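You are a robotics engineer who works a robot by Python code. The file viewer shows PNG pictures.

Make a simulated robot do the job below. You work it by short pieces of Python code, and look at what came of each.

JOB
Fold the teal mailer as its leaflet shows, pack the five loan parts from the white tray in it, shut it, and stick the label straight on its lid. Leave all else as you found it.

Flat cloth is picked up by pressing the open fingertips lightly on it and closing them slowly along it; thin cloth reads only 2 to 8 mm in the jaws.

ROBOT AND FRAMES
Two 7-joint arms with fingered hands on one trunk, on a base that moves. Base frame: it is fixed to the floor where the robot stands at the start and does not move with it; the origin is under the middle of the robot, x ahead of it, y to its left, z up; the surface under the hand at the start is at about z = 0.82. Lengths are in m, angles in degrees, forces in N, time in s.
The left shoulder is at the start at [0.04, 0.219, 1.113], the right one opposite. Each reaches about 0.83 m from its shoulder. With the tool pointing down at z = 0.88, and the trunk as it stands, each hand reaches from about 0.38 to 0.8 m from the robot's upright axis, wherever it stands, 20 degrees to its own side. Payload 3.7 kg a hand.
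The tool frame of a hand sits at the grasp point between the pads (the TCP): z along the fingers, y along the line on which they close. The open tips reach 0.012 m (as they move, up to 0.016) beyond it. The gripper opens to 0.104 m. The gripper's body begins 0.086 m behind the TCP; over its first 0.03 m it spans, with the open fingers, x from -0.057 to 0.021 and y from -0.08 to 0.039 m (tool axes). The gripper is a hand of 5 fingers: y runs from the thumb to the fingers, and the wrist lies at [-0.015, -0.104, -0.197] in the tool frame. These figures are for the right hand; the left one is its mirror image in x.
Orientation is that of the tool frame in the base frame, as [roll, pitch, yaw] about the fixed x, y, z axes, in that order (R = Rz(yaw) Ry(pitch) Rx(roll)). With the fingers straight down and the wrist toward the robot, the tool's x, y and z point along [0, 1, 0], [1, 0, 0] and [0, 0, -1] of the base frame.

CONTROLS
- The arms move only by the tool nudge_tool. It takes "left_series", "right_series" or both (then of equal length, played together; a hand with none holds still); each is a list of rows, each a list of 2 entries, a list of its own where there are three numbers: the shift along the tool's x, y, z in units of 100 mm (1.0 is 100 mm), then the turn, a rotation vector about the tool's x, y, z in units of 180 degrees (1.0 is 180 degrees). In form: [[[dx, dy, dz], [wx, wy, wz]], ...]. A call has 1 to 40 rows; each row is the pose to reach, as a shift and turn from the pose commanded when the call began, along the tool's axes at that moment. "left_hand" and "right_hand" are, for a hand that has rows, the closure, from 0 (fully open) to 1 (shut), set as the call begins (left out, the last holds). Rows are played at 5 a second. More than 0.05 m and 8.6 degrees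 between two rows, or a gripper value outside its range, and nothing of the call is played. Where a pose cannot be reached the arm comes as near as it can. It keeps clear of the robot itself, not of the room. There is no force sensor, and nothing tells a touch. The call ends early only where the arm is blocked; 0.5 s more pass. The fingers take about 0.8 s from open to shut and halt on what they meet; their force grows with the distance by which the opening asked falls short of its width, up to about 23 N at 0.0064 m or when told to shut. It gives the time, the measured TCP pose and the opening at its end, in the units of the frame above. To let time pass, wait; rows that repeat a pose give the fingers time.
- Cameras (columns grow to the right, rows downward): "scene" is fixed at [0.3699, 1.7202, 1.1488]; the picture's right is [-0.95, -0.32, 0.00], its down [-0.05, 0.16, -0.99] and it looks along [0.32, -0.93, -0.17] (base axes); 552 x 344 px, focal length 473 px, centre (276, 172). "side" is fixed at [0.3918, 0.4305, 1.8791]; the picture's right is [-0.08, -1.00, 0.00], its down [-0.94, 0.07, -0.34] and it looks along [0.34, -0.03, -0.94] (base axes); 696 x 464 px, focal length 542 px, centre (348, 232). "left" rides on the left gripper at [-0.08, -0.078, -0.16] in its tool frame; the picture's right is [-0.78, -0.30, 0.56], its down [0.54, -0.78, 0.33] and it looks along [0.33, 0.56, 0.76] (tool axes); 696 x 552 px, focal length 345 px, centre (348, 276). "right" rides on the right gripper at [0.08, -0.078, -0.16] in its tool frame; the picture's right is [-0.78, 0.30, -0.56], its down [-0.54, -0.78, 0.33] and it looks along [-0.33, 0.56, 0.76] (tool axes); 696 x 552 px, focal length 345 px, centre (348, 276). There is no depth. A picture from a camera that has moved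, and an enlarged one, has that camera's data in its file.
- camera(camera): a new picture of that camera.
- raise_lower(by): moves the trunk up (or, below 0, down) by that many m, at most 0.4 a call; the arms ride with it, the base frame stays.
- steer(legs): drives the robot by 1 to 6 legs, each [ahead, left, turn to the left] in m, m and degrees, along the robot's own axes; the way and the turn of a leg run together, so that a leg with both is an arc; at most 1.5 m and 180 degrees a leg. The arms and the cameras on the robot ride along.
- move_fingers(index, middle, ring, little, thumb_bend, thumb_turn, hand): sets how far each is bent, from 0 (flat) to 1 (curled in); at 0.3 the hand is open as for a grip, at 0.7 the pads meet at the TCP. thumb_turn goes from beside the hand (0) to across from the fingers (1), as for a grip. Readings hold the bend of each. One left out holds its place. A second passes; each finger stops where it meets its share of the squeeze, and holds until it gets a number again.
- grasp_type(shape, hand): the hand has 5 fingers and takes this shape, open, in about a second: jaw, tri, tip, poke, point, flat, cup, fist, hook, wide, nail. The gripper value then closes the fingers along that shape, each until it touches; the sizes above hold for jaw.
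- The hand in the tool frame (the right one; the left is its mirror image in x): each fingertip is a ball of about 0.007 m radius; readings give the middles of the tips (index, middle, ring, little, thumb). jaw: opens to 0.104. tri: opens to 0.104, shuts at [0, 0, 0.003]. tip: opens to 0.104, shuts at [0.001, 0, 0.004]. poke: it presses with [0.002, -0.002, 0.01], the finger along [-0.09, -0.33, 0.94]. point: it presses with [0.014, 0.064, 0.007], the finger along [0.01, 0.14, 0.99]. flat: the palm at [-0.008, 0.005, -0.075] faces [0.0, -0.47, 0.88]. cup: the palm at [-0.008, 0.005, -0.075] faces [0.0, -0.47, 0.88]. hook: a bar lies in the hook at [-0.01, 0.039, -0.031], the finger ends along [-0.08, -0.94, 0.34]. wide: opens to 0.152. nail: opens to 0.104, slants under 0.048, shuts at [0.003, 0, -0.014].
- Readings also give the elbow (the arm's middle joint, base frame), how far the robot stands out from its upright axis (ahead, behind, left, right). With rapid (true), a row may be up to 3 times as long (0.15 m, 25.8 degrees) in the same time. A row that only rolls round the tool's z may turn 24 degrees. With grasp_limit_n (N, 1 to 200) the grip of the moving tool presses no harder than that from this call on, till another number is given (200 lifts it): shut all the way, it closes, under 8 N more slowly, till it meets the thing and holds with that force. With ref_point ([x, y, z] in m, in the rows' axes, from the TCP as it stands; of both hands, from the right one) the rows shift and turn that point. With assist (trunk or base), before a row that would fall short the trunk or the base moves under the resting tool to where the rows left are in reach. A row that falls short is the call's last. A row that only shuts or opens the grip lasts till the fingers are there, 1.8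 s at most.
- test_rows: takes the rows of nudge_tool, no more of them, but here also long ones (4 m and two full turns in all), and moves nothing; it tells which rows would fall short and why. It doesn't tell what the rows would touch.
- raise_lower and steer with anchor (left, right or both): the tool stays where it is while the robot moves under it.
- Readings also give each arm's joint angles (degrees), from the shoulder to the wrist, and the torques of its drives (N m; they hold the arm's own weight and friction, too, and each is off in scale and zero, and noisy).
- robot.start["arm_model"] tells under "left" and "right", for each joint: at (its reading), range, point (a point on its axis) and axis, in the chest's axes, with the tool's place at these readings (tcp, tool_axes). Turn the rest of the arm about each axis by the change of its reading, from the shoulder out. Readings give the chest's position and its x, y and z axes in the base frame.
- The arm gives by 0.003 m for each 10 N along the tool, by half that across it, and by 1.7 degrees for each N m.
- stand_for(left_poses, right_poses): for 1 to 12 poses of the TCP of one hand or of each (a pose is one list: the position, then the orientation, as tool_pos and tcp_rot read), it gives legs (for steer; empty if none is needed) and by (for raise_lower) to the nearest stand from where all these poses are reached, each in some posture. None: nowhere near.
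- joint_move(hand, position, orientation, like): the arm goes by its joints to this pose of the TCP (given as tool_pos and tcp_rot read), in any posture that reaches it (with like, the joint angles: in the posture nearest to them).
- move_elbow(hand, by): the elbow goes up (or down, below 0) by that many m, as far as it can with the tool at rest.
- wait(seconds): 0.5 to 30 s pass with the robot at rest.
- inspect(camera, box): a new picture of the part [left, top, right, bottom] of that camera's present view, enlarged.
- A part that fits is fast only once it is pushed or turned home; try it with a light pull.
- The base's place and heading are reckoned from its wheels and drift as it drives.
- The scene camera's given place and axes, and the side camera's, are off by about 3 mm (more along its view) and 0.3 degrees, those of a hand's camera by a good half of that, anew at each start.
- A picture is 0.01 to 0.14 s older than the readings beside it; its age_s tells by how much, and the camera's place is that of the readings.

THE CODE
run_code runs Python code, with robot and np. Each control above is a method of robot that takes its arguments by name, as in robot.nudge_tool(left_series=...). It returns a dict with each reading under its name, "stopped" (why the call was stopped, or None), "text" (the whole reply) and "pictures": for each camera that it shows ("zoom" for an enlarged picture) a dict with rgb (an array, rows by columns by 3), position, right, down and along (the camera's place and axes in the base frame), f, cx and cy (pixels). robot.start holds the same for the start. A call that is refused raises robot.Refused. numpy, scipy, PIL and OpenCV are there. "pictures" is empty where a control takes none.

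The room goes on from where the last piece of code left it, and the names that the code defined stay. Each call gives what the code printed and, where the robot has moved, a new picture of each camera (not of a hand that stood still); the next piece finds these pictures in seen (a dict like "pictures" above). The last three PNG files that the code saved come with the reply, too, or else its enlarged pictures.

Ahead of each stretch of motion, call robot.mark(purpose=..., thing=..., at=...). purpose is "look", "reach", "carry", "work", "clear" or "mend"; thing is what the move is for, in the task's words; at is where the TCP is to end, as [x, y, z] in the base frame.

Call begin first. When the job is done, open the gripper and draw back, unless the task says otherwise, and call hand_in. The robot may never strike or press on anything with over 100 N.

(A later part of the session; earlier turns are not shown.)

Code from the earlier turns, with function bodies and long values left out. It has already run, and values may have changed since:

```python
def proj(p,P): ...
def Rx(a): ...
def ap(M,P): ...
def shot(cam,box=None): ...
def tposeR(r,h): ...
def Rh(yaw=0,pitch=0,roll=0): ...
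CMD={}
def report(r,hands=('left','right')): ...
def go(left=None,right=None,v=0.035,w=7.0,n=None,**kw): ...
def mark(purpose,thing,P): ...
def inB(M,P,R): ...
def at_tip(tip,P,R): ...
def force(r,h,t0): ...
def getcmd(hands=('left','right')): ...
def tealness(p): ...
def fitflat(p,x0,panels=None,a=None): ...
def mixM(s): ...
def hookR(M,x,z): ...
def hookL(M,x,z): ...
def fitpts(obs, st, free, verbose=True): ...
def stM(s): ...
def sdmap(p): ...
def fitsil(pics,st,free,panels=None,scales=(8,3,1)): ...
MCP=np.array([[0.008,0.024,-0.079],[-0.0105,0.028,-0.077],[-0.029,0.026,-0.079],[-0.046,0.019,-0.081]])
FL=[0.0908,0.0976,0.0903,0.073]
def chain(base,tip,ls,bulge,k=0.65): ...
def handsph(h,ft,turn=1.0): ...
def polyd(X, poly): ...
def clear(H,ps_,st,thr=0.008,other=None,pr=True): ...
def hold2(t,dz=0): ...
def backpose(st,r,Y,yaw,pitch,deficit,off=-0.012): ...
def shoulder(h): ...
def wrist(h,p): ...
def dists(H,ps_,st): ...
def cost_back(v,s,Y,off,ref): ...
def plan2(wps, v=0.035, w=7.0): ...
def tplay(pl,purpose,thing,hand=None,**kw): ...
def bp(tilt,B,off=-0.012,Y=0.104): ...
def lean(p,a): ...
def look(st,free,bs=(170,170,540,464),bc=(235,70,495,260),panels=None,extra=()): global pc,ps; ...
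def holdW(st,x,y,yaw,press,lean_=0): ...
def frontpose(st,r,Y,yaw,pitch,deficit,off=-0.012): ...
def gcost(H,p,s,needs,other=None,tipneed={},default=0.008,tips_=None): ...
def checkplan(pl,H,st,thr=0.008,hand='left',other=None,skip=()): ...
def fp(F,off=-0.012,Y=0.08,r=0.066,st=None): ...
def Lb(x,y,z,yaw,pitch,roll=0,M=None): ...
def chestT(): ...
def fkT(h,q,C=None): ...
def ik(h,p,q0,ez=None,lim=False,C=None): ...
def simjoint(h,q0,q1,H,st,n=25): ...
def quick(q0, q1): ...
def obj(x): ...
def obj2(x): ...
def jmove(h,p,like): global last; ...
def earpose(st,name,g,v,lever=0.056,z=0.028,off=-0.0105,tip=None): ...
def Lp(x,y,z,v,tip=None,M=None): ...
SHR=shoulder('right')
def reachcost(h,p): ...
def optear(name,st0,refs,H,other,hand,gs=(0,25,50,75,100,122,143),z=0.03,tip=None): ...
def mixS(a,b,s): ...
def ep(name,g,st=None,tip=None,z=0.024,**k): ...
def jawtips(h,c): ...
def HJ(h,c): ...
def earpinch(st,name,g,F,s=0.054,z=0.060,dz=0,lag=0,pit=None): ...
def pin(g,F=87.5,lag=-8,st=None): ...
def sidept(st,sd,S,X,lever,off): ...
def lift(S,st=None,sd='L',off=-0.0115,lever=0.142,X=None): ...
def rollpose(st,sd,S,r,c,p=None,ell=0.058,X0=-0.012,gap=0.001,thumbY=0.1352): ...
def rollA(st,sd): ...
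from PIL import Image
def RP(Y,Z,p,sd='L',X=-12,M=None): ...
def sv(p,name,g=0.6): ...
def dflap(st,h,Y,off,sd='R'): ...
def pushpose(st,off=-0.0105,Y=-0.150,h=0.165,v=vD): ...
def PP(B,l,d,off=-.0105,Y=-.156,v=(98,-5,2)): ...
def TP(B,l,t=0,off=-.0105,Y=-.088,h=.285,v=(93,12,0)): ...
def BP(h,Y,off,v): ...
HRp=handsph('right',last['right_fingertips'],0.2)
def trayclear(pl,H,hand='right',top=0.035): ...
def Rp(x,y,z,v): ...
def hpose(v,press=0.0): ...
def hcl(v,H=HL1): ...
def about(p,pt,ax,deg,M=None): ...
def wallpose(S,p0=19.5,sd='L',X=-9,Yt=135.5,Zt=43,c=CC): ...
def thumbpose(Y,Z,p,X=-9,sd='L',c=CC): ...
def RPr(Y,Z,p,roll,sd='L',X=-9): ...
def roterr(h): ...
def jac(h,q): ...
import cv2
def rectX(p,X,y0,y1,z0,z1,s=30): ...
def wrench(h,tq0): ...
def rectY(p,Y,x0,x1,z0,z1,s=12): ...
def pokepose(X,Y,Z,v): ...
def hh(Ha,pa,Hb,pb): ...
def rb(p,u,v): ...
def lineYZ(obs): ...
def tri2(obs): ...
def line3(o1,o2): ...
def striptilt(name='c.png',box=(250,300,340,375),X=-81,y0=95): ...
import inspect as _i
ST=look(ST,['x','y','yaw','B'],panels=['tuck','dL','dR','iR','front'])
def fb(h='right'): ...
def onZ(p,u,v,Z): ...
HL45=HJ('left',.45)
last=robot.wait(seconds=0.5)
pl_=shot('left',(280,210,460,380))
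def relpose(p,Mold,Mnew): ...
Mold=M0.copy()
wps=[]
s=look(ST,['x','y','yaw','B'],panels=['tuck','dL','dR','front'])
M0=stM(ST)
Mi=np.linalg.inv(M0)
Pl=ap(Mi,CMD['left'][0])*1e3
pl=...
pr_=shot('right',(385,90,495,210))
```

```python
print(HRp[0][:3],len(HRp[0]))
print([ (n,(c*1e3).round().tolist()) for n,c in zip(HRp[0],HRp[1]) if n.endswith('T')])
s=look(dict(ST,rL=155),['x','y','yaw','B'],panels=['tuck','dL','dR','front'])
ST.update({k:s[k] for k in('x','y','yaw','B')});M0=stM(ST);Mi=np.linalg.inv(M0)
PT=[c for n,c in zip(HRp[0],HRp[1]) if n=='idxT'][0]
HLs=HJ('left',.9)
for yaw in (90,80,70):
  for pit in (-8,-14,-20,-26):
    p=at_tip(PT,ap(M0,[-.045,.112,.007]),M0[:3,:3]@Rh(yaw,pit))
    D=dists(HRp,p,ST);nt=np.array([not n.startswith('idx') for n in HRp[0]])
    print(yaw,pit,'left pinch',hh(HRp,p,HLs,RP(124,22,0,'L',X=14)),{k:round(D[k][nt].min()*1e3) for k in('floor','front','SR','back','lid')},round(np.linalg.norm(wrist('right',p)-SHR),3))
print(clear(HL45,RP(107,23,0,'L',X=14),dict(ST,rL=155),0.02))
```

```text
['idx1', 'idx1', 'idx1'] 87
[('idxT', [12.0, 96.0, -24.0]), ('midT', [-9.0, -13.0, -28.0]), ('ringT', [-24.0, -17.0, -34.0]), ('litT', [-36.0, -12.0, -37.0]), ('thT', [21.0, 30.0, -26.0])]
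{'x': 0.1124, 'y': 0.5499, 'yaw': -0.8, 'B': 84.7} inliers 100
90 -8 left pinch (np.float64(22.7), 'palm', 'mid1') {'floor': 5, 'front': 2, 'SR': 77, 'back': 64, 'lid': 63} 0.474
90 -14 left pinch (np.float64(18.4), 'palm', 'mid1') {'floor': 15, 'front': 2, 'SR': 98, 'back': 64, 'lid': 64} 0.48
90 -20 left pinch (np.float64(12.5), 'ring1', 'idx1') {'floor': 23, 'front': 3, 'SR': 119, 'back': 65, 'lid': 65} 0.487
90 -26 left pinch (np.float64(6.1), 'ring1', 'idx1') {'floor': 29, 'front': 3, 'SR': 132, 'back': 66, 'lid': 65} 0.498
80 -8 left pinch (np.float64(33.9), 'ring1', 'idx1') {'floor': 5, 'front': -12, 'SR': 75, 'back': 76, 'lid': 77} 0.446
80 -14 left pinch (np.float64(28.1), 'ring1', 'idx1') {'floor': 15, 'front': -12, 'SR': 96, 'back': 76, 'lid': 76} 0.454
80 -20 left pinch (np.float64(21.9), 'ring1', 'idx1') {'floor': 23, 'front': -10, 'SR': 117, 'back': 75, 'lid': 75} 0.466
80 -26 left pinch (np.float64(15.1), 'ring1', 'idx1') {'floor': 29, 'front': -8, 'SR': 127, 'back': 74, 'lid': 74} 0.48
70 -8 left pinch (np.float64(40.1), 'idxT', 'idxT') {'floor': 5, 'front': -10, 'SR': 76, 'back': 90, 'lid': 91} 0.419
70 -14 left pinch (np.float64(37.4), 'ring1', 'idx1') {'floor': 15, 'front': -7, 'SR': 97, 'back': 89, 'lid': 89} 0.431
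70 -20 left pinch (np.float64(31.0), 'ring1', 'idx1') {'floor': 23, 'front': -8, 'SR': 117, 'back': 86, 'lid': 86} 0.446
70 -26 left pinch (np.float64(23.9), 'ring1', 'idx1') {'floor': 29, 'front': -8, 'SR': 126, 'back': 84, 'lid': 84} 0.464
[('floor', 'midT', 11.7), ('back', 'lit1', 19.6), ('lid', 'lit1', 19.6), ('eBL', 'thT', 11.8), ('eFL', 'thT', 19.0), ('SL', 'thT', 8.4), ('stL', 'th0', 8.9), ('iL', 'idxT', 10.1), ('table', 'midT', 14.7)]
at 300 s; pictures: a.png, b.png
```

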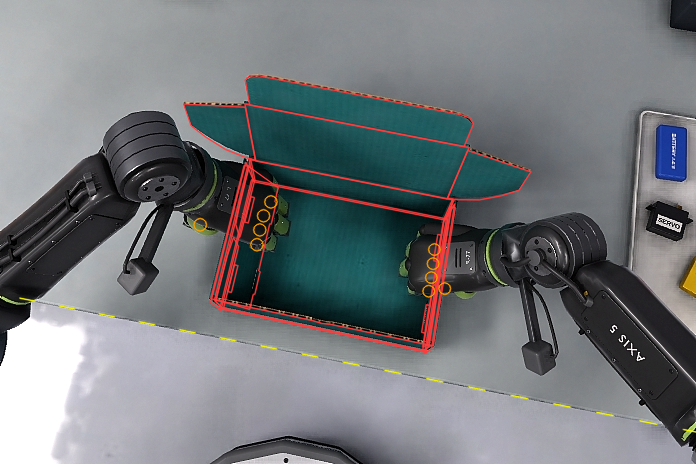

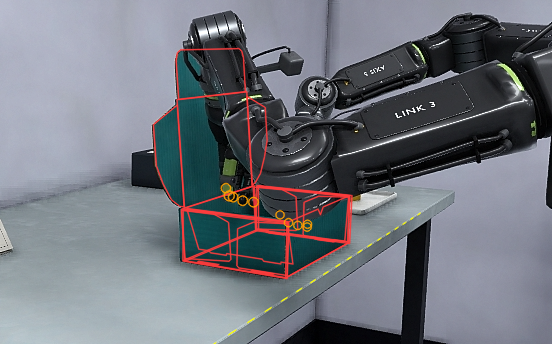

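```python
from scipy.optimize import minimize
HL7=HJ('left',.72);XL=22
ntR=np.array([not n.startswith('idx') for n in HRp[0]])
def stop(v,Y=.112,Z=.007): return at_tip(PT,ap(M0,[v[0]/1e3,Y,Z]),M0[:3,:3]@Rh(*v[1:4]))
def cl(v):
    p=stop(v);D=dists(HRp,p,ST)
    a=min(hh(HRp,p,HL7,RP(124,z,0,'L',X=XL))[0] for z in(22,40,60,80))
    return a,D['floor'][ntR].min()*1e3,D['front'].min()*1e3,D['SR'].min()*1e3
res=minimize(lambda v:-min(cl(v)[0]-10,cl(v)[1]+2,cl(v)[2])+.002*((v[1]-90)**2+v[3]**2),[-34,88,-10,0],method='Nelder-Mead',options=dict(initial_simplex=np.array([-34,88,-10,0])+np.vstack([np.zeros(4),np.eye(4)*6])))
vS=res.x;print(vS.round(1),np.round(cl(vS),1))
print(clear(HL45,RP(107,23,0,'L',X=XL),dict(ST,rL=155),0.014))
w=wrist('left',RP(124,22,0,'L',X=XL));print(ap(Mi,w)*1e3)
```

```text
[-17.8  78.8  -8.3  -3.2] [19.1  7.1  9.1 77.6]
[('floor', 'midT', 11.7), ('back', 'lit1', 11.6), ('lid', 'lit1', 11.7), ('eBL', 'thT', 11.8), ('dL', 'palm', 12.9), ('SL', 'thT', 8.4), ('stL', 'th0', 8.9), ('iL', 'idxT', 10.1)]
[ 37.  228.5 219.2]
at 300 s; pictures: none, as the robot has not moved
```

```python
vS=np.array([-25,84,-10,-2.]);print(np.round(cl(vS),1))
pl=plan2([dict(left=RP(108,92,-6,'L',X=XL-8)),dict(left=RP(107,60,0,'L',X=XL)),dict(left=RP(107,22,0,'L',X=XL),v=.03)])
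checkplan(pl,HL45,dict(ST,rL=155),0.006,'left')
r=tplay(pl,'mend','left inner wall of the mailer','left',lh=.45,quiet=True)
pl=plan2([dict(left=RP(124,22,0,'L',X=XL),n=3),dict(left=RP(125,22,0,'L',X=XL),n=5)])
r=tplay(pl,'mend','left inner wall of the mailer','left',lh=1.0,grasp_limit_n=200);fb('left');fb()
s=look(dict(ST,rL=180),['x','y','yaw','B'],panels=['tuck','dL','dR','front'])
pr_=shot('right',(385,90,495,210));sv(pr_,'c.png',.45)
```

```text
[13.9  9.4 11.2 83.1]
left rows 5
left TCP [136.5 674.4  25.1] err [ 0.3 -0.2  0.1] rot err 0.0 gap 0.0205 q [53.6, 28.8, -40.8, 79.3, 83.0, -88.4, -55.5] elbow [-99. 907. 141.]
[0.59, 0.55, 0.59, 0.64, 0.68, 1.0] [[15.5, 103.7, 17.6], [32.9, 98.5, 18.6], [49.0, 103.2, 22.2], [64.3, 107.0, 35.0], [20.6, 137.0, 19.5]] [15.71, 2.72, 5.37, 4.77, 0.82, 0.52, -0.16]
[0.69, 0.7, 0.71, 0.71, 0.68, 1.0] [[-13.3, -115.9, 18.5], [3.0, -116.2, 19.1], [20.2, -115.4, 22.1], [34.1, -113.2, 33.8], [-6.5, -134.1, 19.0]] [14.2, 0.05, 5.78, -1.93, 0.61, 0.1, -0.11]
{'x': 0.1125, 'y': 0.5499, 'yaw': -0.9, 'B': 84.7} inliers 114
at 304 s; pictures: scene, left, side, a.png, b.png, c.png
```

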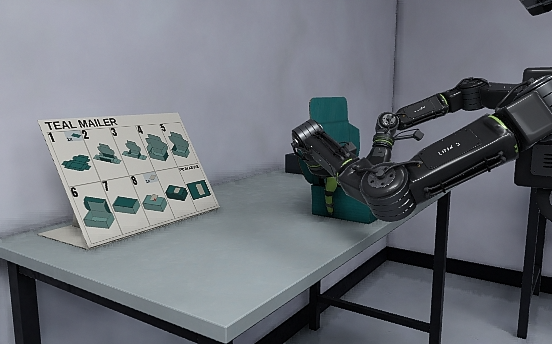

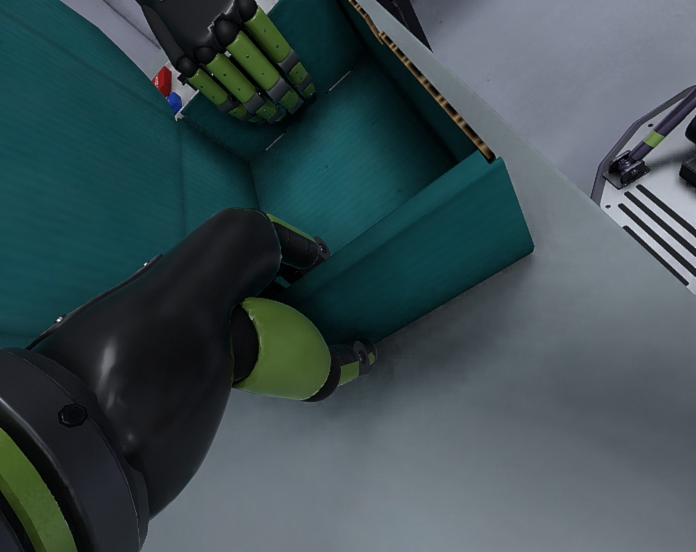

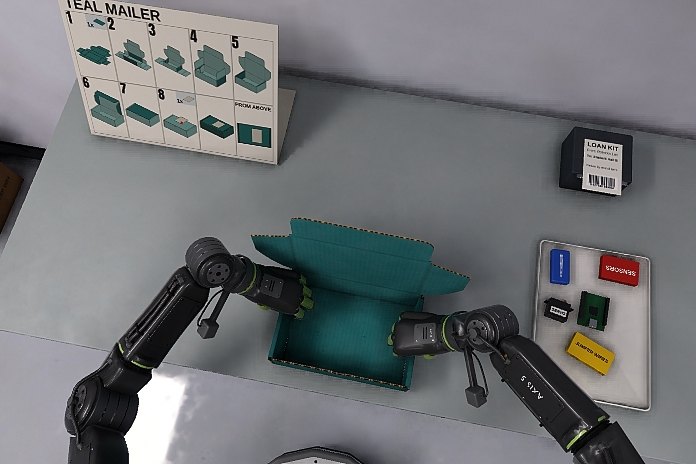

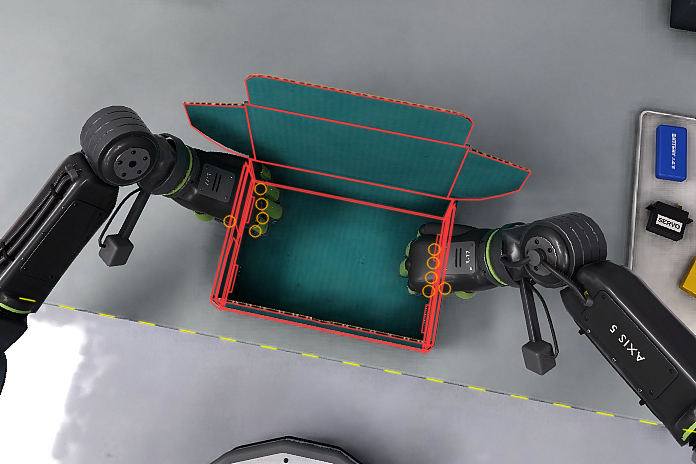

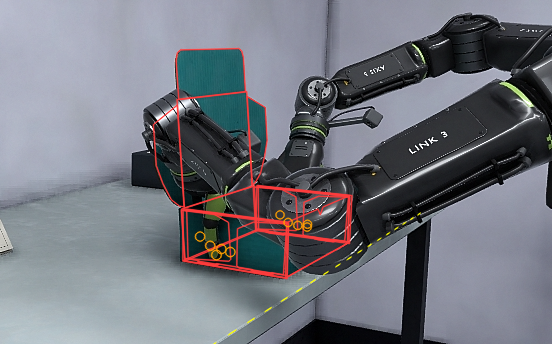

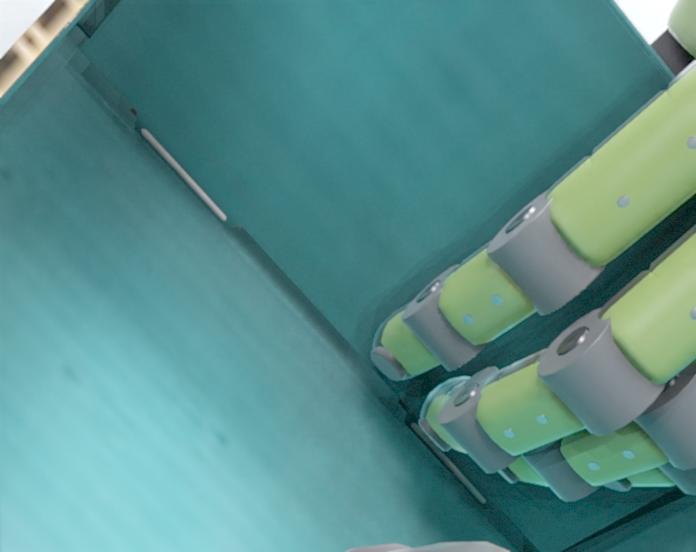

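```python
pl=plan2([dict(left=RP(122.5,22,1,'L',X=XL),n=2),dict(left=RP(124,22,2,'L',X=XL),n=3)])
r=tplay(pl,'mend','left inner wall of the mailer','left',lh=1.0,grasp_limit_n=200);fb('left');fb()
pr_=shot('right',(385,90,495,210));sv(pr_,'c.png',.45)
```

```text
left TCP [137.  675.   25.5] err [0.7 1.4 0.5] rot err 0.3 gap 0.0122 q [52.8, 29.1, -39.6, 78.8, 84.4, -87.9, -56.7] elbow [-102.  907.  140.]
[0.63, 0.62, 0.62, 0.63, 0.73, 1.0] [[16.3, 108.5, 19.9], [34.0, 107.0, 19.9], [50.3, 107.6, 22.4], [65.2, 107.4, 34.8], [23.1, 127.9, 21.1]] [15.02, 1.35, 5.41, 5.58, 1.59, 0.9, -0.11]
[0.7, 0.71, 0.71, 0.71, 0.68, 1.0] [[-14.3, -118.0, 18.4], [2.0, -118.3, 19.0], [19.1, -117.6, 21.9], [33.1, -115.4, 33.6], [-6.9, -136.6, 20.0]] [13.9, -1.67, 6.87, -1.74, 1.01, -0.56, -0.13]
at 306 s; pictures: scene, left, side, c.png
```

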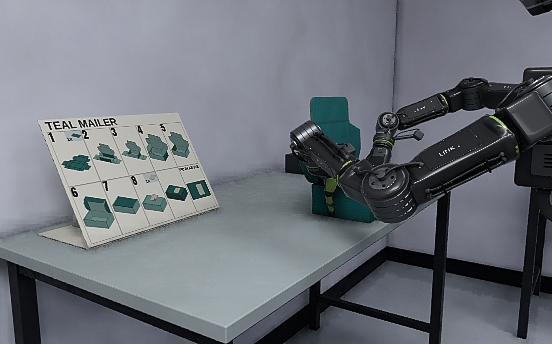

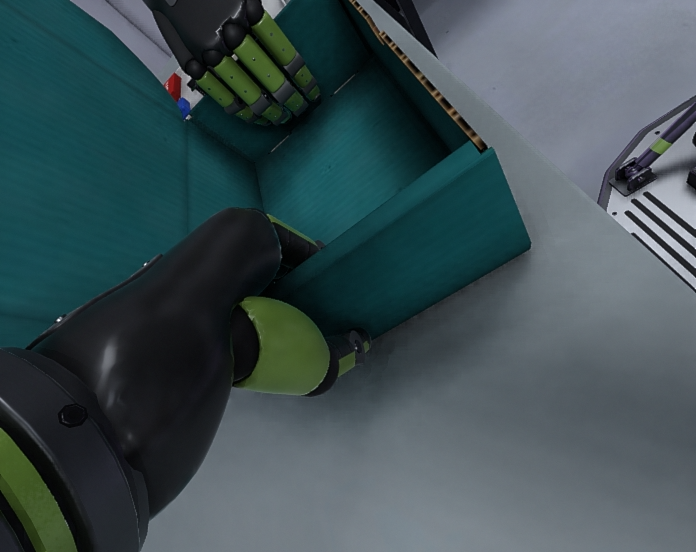

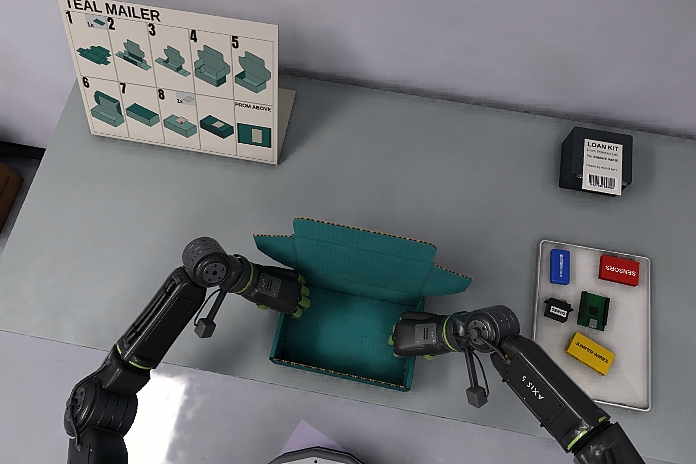

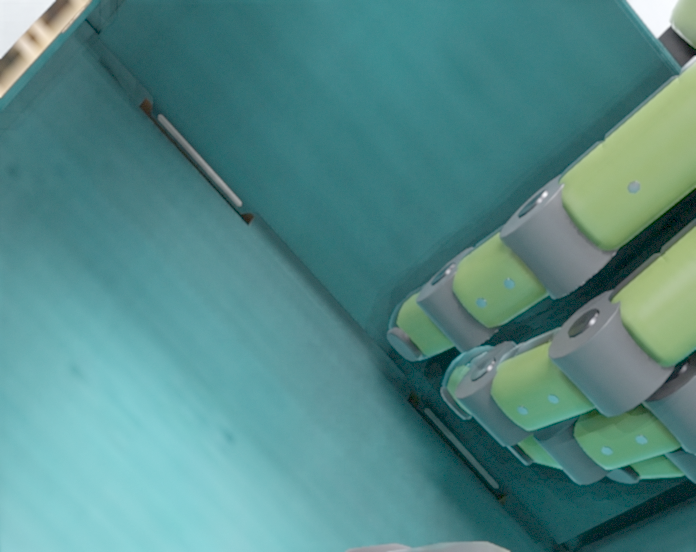

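```python
ST.update(rL=180,y=ST['y']-.004);M0=stM(ST);Mi=np.linalg.inv(M0)
c=CMD['right'];hov=stop(vS,Y=.040,Z=.118)
pl=plan2([dict(right=(c[0]+[0,0,.012],c[1]),n=1.5),dict(right=(c[0]+[0,.002,.085],c[1])),dict(right=hov)])
checkplan(pl,HJ('right',.6),ST,0.006,'right',HL7)
r=tplay(pl,'mend','left inner wall of the mailer','right',rh=.6,quiet=True)
last=robot.move_fingers(index=0,middle=.85,ring=.85,little=.85,thumb_bend=.95,hand='right');report(last)
s=look(ST,['x','y','yaw','B'],panels=['tuck','dL','dR','front'])
ST.update({k:s[k] for k in('x','y','yaw','B')});M0=stM(ST);Mi=np.linalg.inv(M0);fb('left');fb();print(last['right_fingertips'])
```

```text
right rows 7
left TCP [136.2 674.3  24.1] err [ 0.   0.7 -0.9] rot err 0.3 gap 0.0114 q [52.8, 29.0, -39.6, 78.8, 84.5, -87.8, -56.6] elbow [-103.  906.  141.]
right TCP [ 91.5 486.9 115.8] err [2.5 0.  1.8] rot err 0.1 gap 0.0326 q [115.4, 28.4, -120.1, 95.2, -54.6, 47.6, 145.6] elbow [-83. 191. 413.]
{'x': 0.1175, 'y': 0.5447, 'yaw': 1.5, 'B': 84.8} inliers 112
[0.63, 0.63, 0.63, 0.65, 0.72, 1.0] [[15.1, 111.7, 17.8], [31.7, 110.1, 19.6], [48.0, 111.3, 23.1], [64.1, 110.6, 33.6], [21.4, 129.8, 20.2]] [15.56, 2.46, 5.53, 5.3, 0.95, 0.68, -0.18]
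[0.19, 0.81, 0.79, 0.77, 0.95, 0.93] [[-26.7, 18.3, 105.3], [-20.4, -66.0, 131.4], [-4.4, -68.0, 134.3], [8.3, -65.3, 136.7], [-34.5, -20.8, 130.5]] [14.96, -0.16, 6.46, -4.0, 0.34, -0.52, -0.14]
[[0.0098, 0.075, -0.0059], [-0.0089, -0.0108, -0.0167], [-0.0251, -0.011, -0.0191], [-0.0374, -0.007, -0.0218], [0.0113, 0.0314, -0.0239]]
at 310 s; pictures: scene, right, side, a.png, b.png
```

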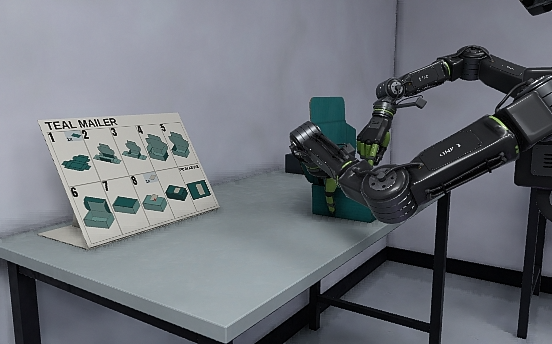

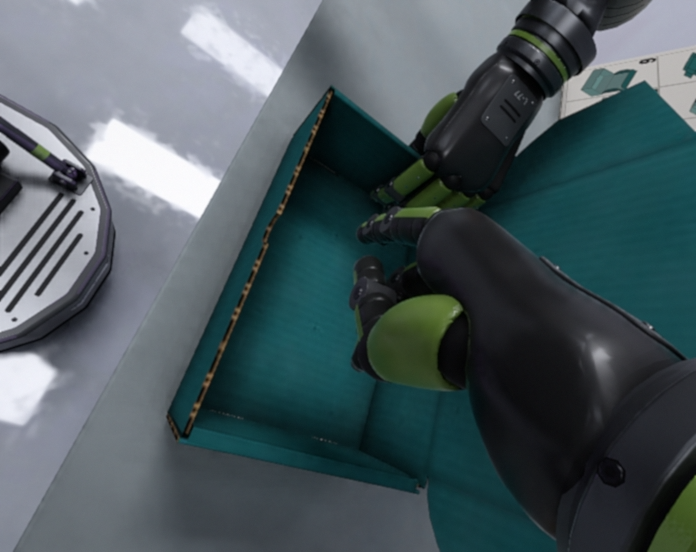

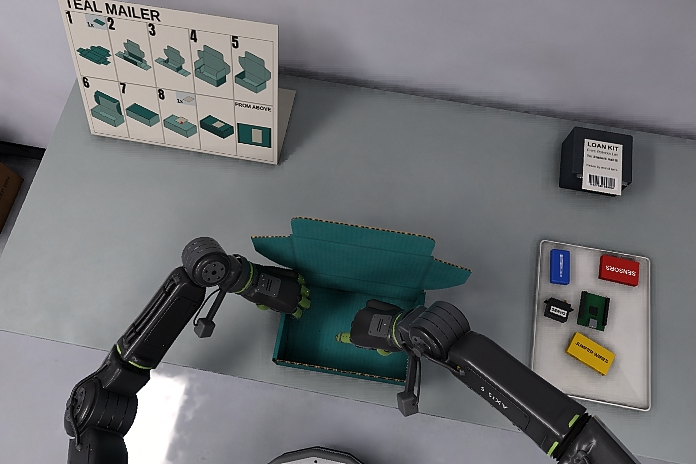

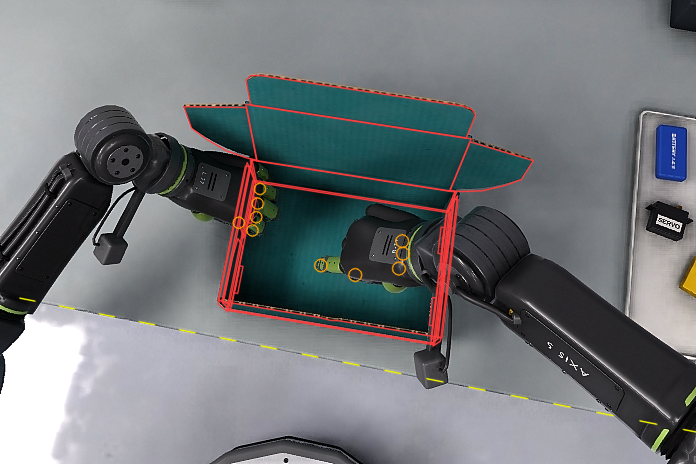

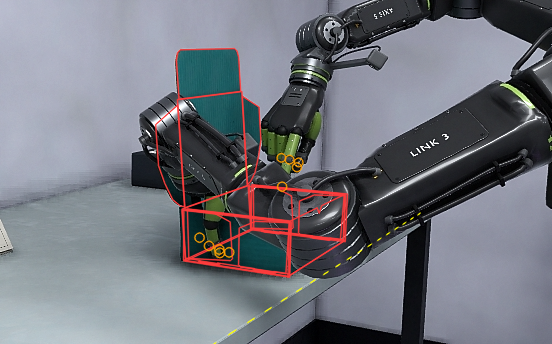

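```python
vS=np.array([-26,84,-11,-2.])
pl=plan2([dict(right=stop(vS,Y=.070,Z=.060)),dict(right=stop(vS,Y=.098,Z=.018),v=.025)])
HLn=handsph('left',np.array(last['left_fingertips']))
checkplan(pl,HRp,ST,0.007,'right',HLn)
r=tplay(pl,'mend','left inner wall of the mailer','right');fb('left');fb();print(last['right_fingertips'])
pr_=shot('right',(290,110,440,260));sv(pr_,'a.png',.45)
ps=shot('side',(255,285,375,385));sv(ps,'b.png',.5)
```

```text
right rows 5
right TCP [ 93.8 543.3  16.4] err [-0.2  0.7  0.7] rot err 0.2 gap 0.0497 q [104.2, 16.4, -123.5, 87.8, -59.6, 38.2, 147.3] elbow [-42. 253. 363.]
[0.63, 0.63, 0.63, 0.64, 0.72, 1.0] [[15.0, 111.9, 17.8], [31.6, 110.3, 19.6], [47.9, 111.4, 23.1], [64.0, 110.8, 33.6], [21.3, 130.3, 18.6]] [15.25, 2.7, 5.5, 5.3, 0.93, 0.69, -0.18]
[0.0, 0.85, 0.85, 0.84, 1.0, 0.94] [[-25.8, 99.5, 18.9], [-16.3, -9.1, 43.8], [-2.3, -12.6, 48.5], [8.8, -9.3, 52.0], [-31.4, 36.7, 32.7]] [16.15, 1.15, 6.48, -3.64, 0.31, -0.48, -0.15]
[[0.0116, 0.0967, -0.0248], [-0.0092, -0.0131, -0.0281], [-0.0236, -0.016, -0.0319], [-0.0344, -0.0123, -0.0358], [0.0107, 0.0322, -0.0263]]
at 312 s; pictures: scene, right, side, a.png, b.png
```

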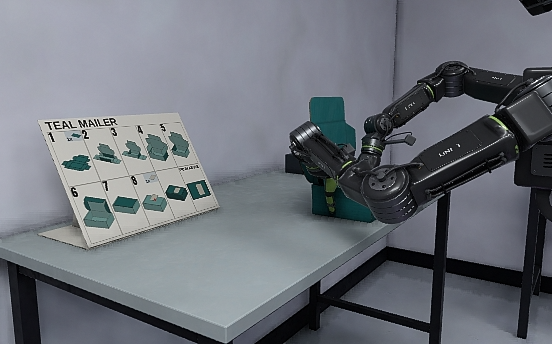

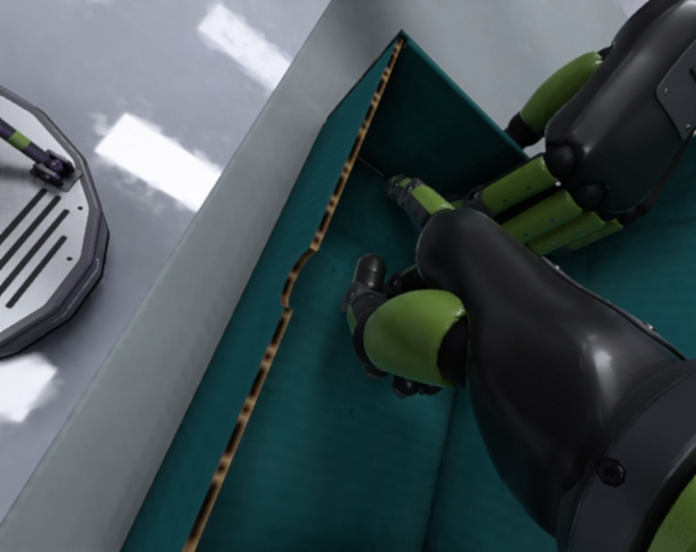

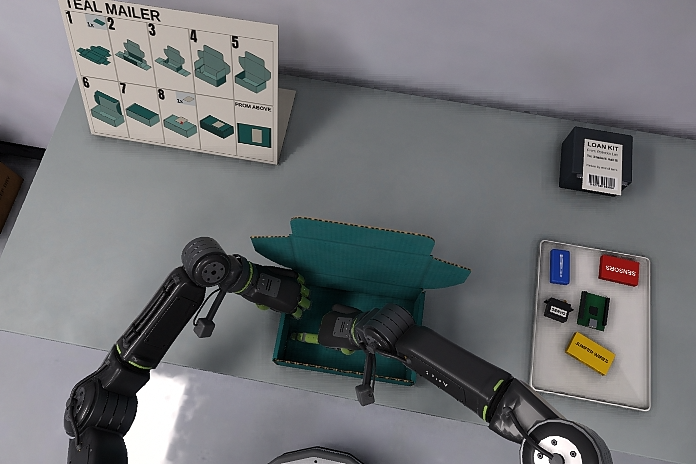

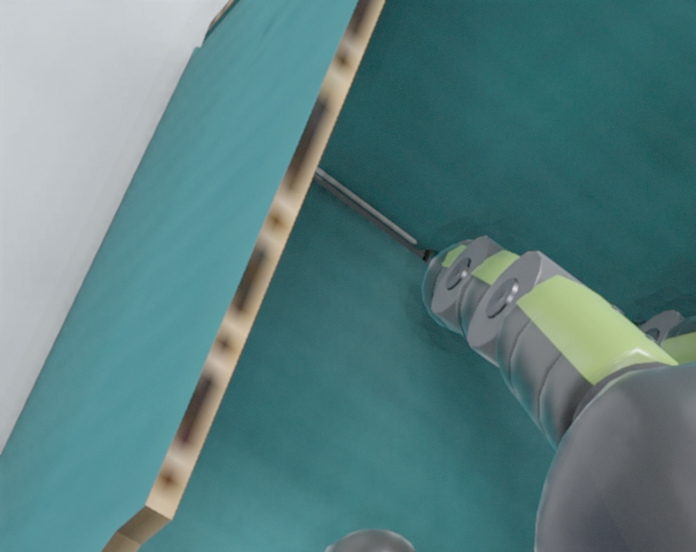

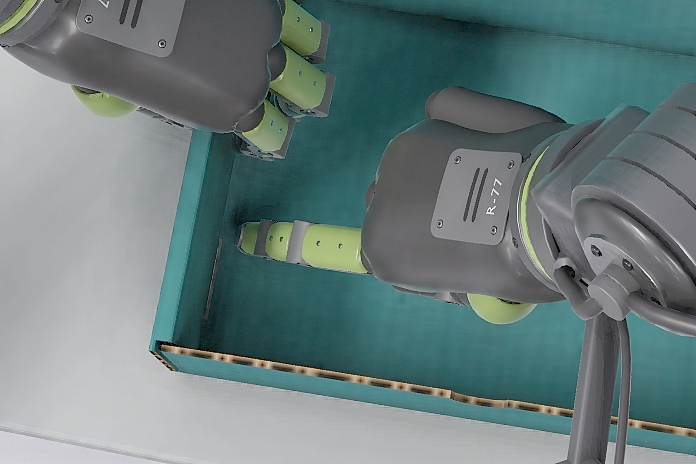

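```python
pl=plan2([dict(right=stop(vS,Y=.1115,Z=.010),n=2),dict(right=stop(vS,Y=.113,Z=.002),n=2)])
r=tplay(pl,'mend','left inner wall of the mailer','right');fb('left');fb()
pr_=shot('right',(330,130,420,220));sv(pr_,'a.png',.4)
ps=shot('side',(265,305,335,375));sv(ps,'b.png',.5)
```

```text
right TCP [ 94.5 556.5   0.4] err [ 0.9 -1.1  0.7] rot err 0.5 gap 0.0509 q [102.0, 14.2, -123.7, 85.7, -60.1, 36.6, 147.5] elbow [-40. 269. 349.]
[0.64, 0.64, 0.64, 0.65, 0.71, 1.0] [[13.5, 115.5, 17.1], [32.1, 113.2, 19.8], [47.7, 113.0, 22.2], [63.9, 112.4, 32.6], [22.1, 132.3, 17.7]] [16.41, 1.03, 5.63, 6.02, 1.73, 0.99, -0.11]
[0.0, 0.85, 0.85, 0.84, 1.0, 0.94] [[-25.1, 113.4, 4.5], [-15.2, 3.9, 27.7], [-1.2, 0.4, 32.4], [10.8, 4.0, 36.7], [-30.4, 49.8, 17.0]] [14.29, -0.79, 6.31, -2.45, 0.39, -0.92, -0.1]
at 313 s; pictures: scene, right, side, a.png, b.png
```

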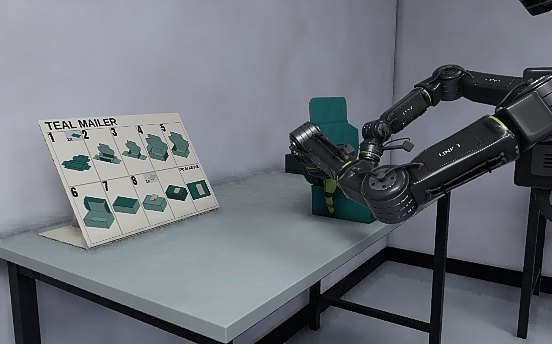

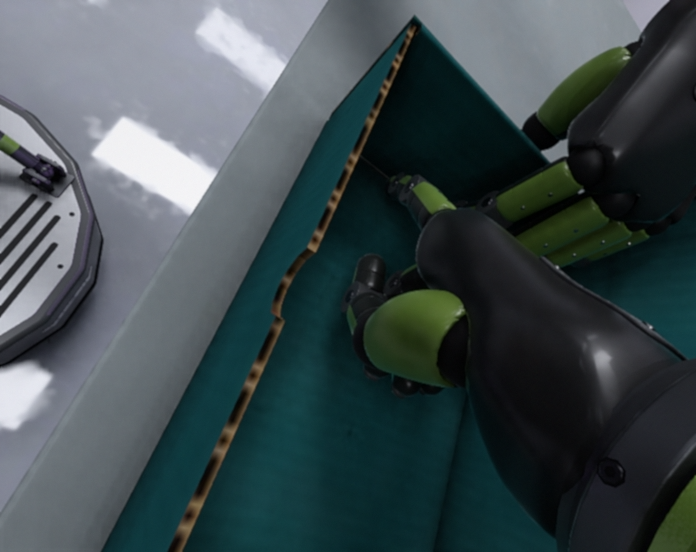

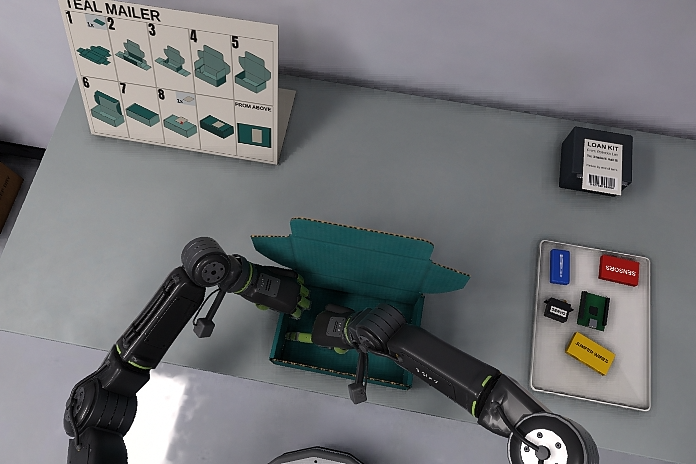

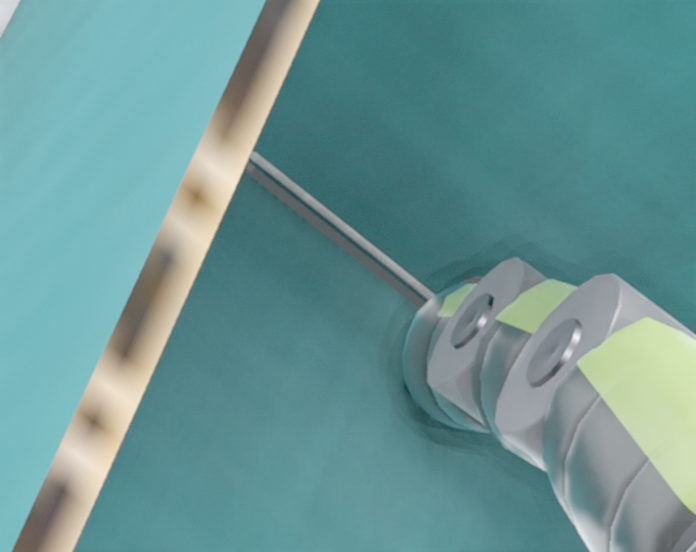

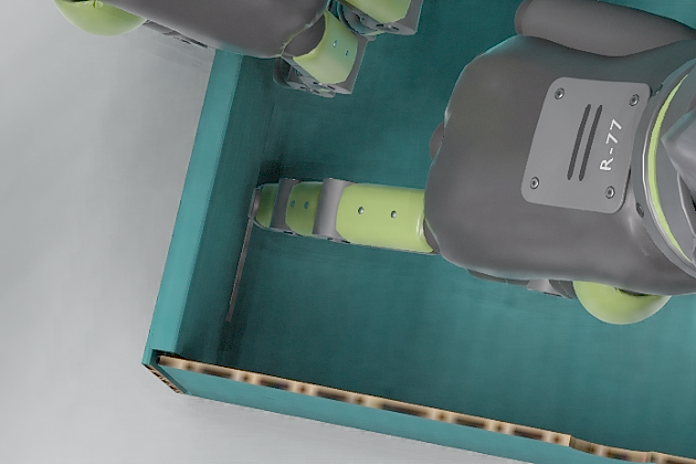

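```python
HRn=handsph('right',np.array(last['right_fingertips']))
pl=plan2([dict(left=RP(126,26,2,'L',X=XL),right=stop(vS,Y=.1135,Z=-.0005),n=2),dict(left=RP(126,70,0,'L',X=XL-2),v=.03),dict(left=RP(127,110,-14,'L',X=2))])
checkplan(pl,HJ('left',.7),ST,0.004,'left',HRn,skip=('eBL','eFL'))
r=tplay(pl,'mend','left inner wall of the mailer','left',lh=.7,quiet=True)
last=robot.move_fingers(index=1,middle=1,ring=1,little=1,thumb_bend=.3,hand='left')
last=robot.wait(seconds=0.6);report(last);fb('left');fb();print(last['left_fingertips'])
pr_=shot('right',(330,130,420,220));sv(pr_,'a.png',.4)
pr2=shot('right',(430,0,696,200));sv(pr2,'b.png',.5)
pl_=shot('left');sv(pl_,'c.png',.5)
```

```text
left (0, [('OTHER palm', 'mid1', 17.9)])
left (1, [('OTHER palm', 'mid1', 16.0)])
left (2, [('OTHER palm', 'mid1', 14.1)])
left (3, [('OTHER palm', 'mid2', 18.5)])
left (4, [('OTHER palm', 'mid2', 24.9)])
left rows 7
left TCP [116.3 674.  110.7] err [ 0.2  2.3 -2.3] rot err 0.3 gap 0.0374 q [65.9, 27.2, -45.3, 87.7, 79.3, -101.8, -37.3] elbow [-69. 899. 193.]
right TCP [ 95.7 557.5  -2.2] err [ 2.2 -0.6  0.6] rot err 0.6 gap 0.0525 q [101.8, 13.7, -123.8, 85.3, -60.2, 36.4, 147.7] elbow [-38. 268. 353.]
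[0.87, 0.93, 0.92, 0.9, 0.33, 1.0] [[-2.0, 139.1, 142.5], [11.8, 134.8, 155.2], [24.4, 138.7, 159.6], [35.0, 137.0, 157.9], [7.8, 186.4, 120.9]] [15.63, 2.27, 5.43, 3.99, 0.57, 0.45, -0.12]
[0.0, 0.85, 0.85, 0.84, 1.0, 0.94] [[-24.7, 117.2, 4.4], [-13.9, 4.8, 25.1], [0.1, 1.2, 29.7], [12.1, 4.8, 34.1], [-28.9, 50.7, 14.4]] [15.67, 0.24, 5.21, -2.66, 0.13, -0.14, -0.14]
[[-0.0041, -0.0181, -0.0313], [0.0097, -0.017, -0.0447], [0.0223, -0.0218, -0.0479], [0.0329, -0.0197, -0.0467], [0.0058, -0.0586, 0.0012]]
at 318 s; pictures: scene, left, side, a.png, b.png, c.png
```

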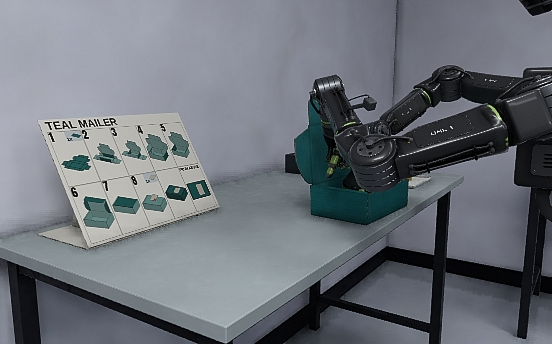

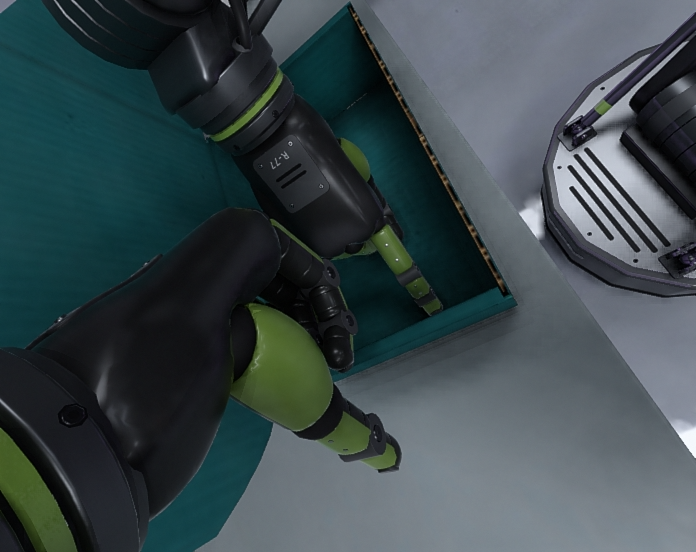

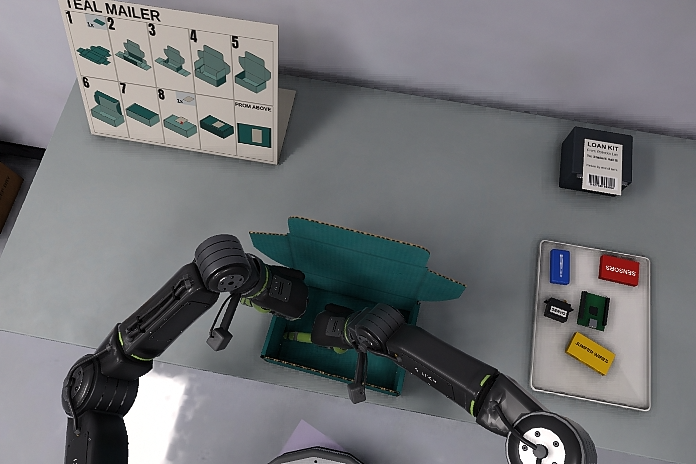

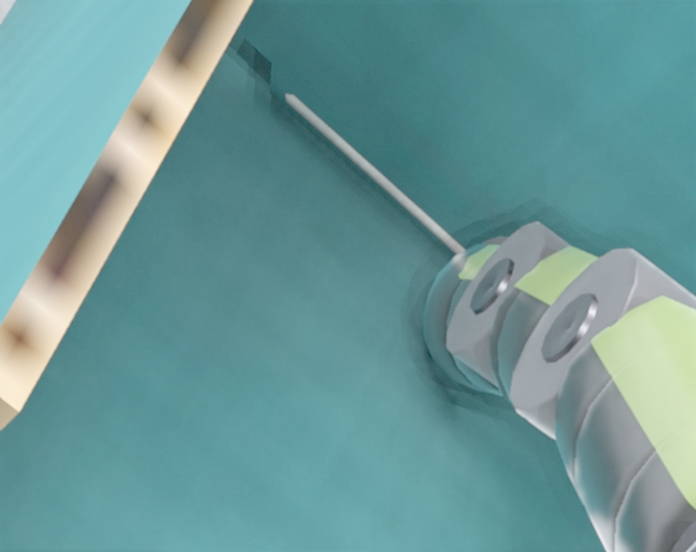

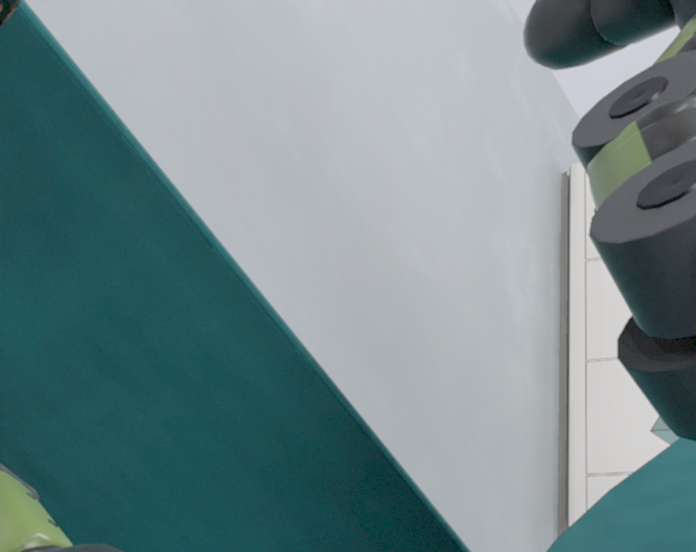

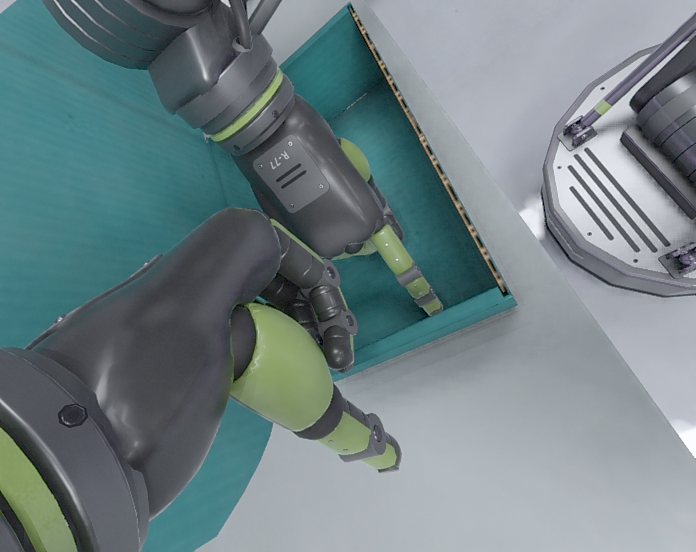

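```python
s=look(dict(ST,y=.56,yaw=-2),['x','y','yaw','B'],panels=['tuck','dL','dR','front'])
ST.update({k:s[k] for k in('x','y','yaw','B')});M0=stM(ST);Mi=np.linalg.inv(M0);fb('left');fb()
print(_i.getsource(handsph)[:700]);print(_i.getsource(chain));print(MCP,FL)
ft=np.array(last['left_fingertips'])*[-1,1,1]
J=[]
for i in range(4):
    e=ft[i]-MCP[i];p_,d_,t_=chain(MCP[i],ft[i],FL[i]*np.array([.51,.292,.198]),np.array([0,e[2],-e[1]]));J.append((p_,d_,t_));print(i,(p_*1e3).round(1),(d_*1e3).round(1),(t_*1e3).round(1))
PL_,RL_=tposeR(last,'left')
pr2=shot('right',(560,0,696,160));im=((pr2['rgb']/255.)**.5*255).astype(np.uint8).copy()
for j in J:
    for q in j:
        u=proj(pr2,(q*[-1,1,1])@RL_.T+PL_);cv2.circle(im,(int(u[0]),int(u[1])),4,(255,0,0),-1)
Image.fromarray(im).save('c.png')
```

```text
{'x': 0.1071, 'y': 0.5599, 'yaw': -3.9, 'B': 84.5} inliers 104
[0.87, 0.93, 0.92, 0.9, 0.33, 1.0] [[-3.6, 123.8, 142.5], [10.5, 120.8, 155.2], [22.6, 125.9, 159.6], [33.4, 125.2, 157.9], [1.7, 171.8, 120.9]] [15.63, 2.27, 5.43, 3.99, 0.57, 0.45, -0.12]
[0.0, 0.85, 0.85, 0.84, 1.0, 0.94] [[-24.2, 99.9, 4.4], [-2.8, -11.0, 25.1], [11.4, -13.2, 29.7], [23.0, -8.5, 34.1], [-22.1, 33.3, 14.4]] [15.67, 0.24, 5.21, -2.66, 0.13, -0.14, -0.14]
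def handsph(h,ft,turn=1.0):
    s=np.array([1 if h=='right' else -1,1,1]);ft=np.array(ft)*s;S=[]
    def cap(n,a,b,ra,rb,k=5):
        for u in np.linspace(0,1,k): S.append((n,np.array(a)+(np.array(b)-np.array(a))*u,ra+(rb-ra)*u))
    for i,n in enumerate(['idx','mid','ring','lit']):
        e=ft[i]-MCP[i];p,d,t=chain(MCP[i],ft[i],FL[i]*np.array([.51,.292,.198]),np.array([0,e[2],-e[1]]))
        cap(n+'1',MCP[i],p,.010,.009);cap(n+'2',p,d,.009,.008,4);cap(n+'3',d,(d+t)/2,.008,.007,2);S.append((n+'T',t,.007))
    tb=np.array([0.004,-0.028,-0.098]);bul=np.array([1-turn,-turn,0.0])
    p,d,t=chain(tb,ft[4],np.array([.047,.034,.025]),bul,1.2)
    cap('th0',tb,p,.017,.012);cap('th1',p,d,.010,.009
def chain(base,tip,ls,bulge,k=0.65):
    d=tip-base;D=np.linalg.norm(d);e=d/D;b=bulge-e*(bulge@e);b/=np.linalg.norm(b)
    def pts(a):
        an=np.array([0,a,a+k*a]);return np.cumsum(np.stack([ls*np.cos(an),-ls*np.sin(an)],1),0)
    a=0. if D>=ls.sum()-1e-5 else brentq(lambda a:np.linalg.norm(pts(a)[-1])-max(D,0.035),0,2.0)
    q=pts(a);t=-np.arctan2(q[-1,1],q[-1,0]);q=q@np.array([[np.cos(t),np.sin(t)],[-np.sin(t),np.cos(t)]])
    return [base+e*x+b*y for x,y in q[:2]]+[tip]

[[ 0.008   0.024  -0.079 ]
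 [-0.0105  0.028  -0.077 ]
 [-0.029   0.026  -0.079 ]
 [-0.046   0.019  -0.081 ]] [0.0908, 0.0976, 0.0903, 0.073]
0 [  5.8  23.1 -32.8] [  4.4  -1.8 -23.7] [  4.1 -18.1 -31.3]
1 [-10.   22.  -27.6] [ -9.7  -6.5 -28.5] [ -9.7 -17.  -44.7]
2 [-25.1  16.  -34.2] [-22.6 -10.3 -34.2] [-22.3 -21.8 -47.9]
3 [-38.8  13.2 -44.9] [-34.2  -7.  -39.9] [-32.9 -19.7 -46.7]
at 318 s; pictures: a.png, b.png, c.png
```

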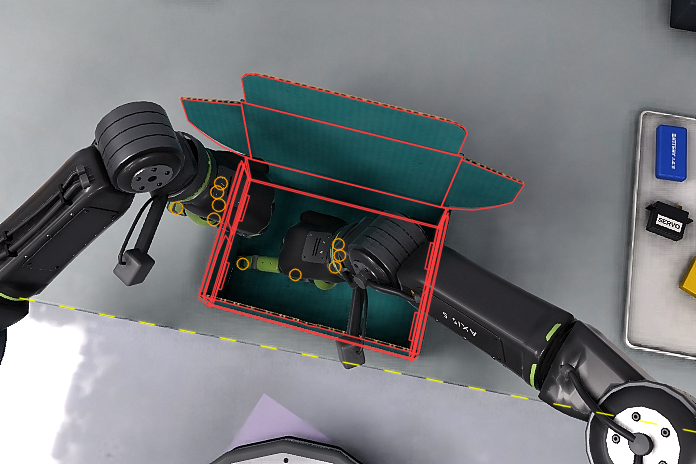

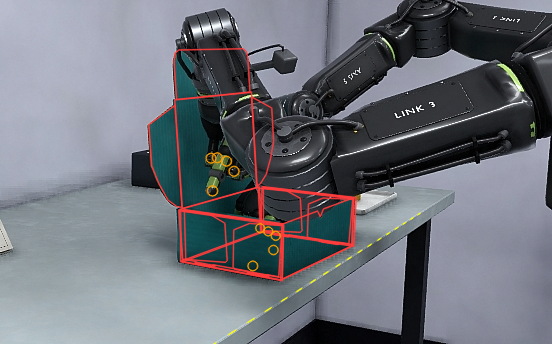

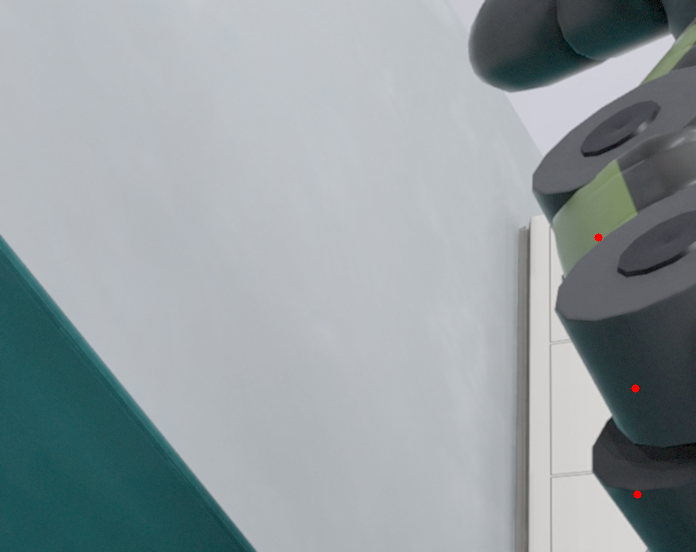

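```python
pl_=shot('left',(250,220,400,390));sv(pl_,'a.png',.45)
pr2=shot('right',(600,0,696,160));sv(pr2,'b.png',.45)
pc=shot('scene',(310,110,390,200));sv(pc,'c.png',.45)
```

```text
at 318 s; pictures: a.png, b.png, c.png
```

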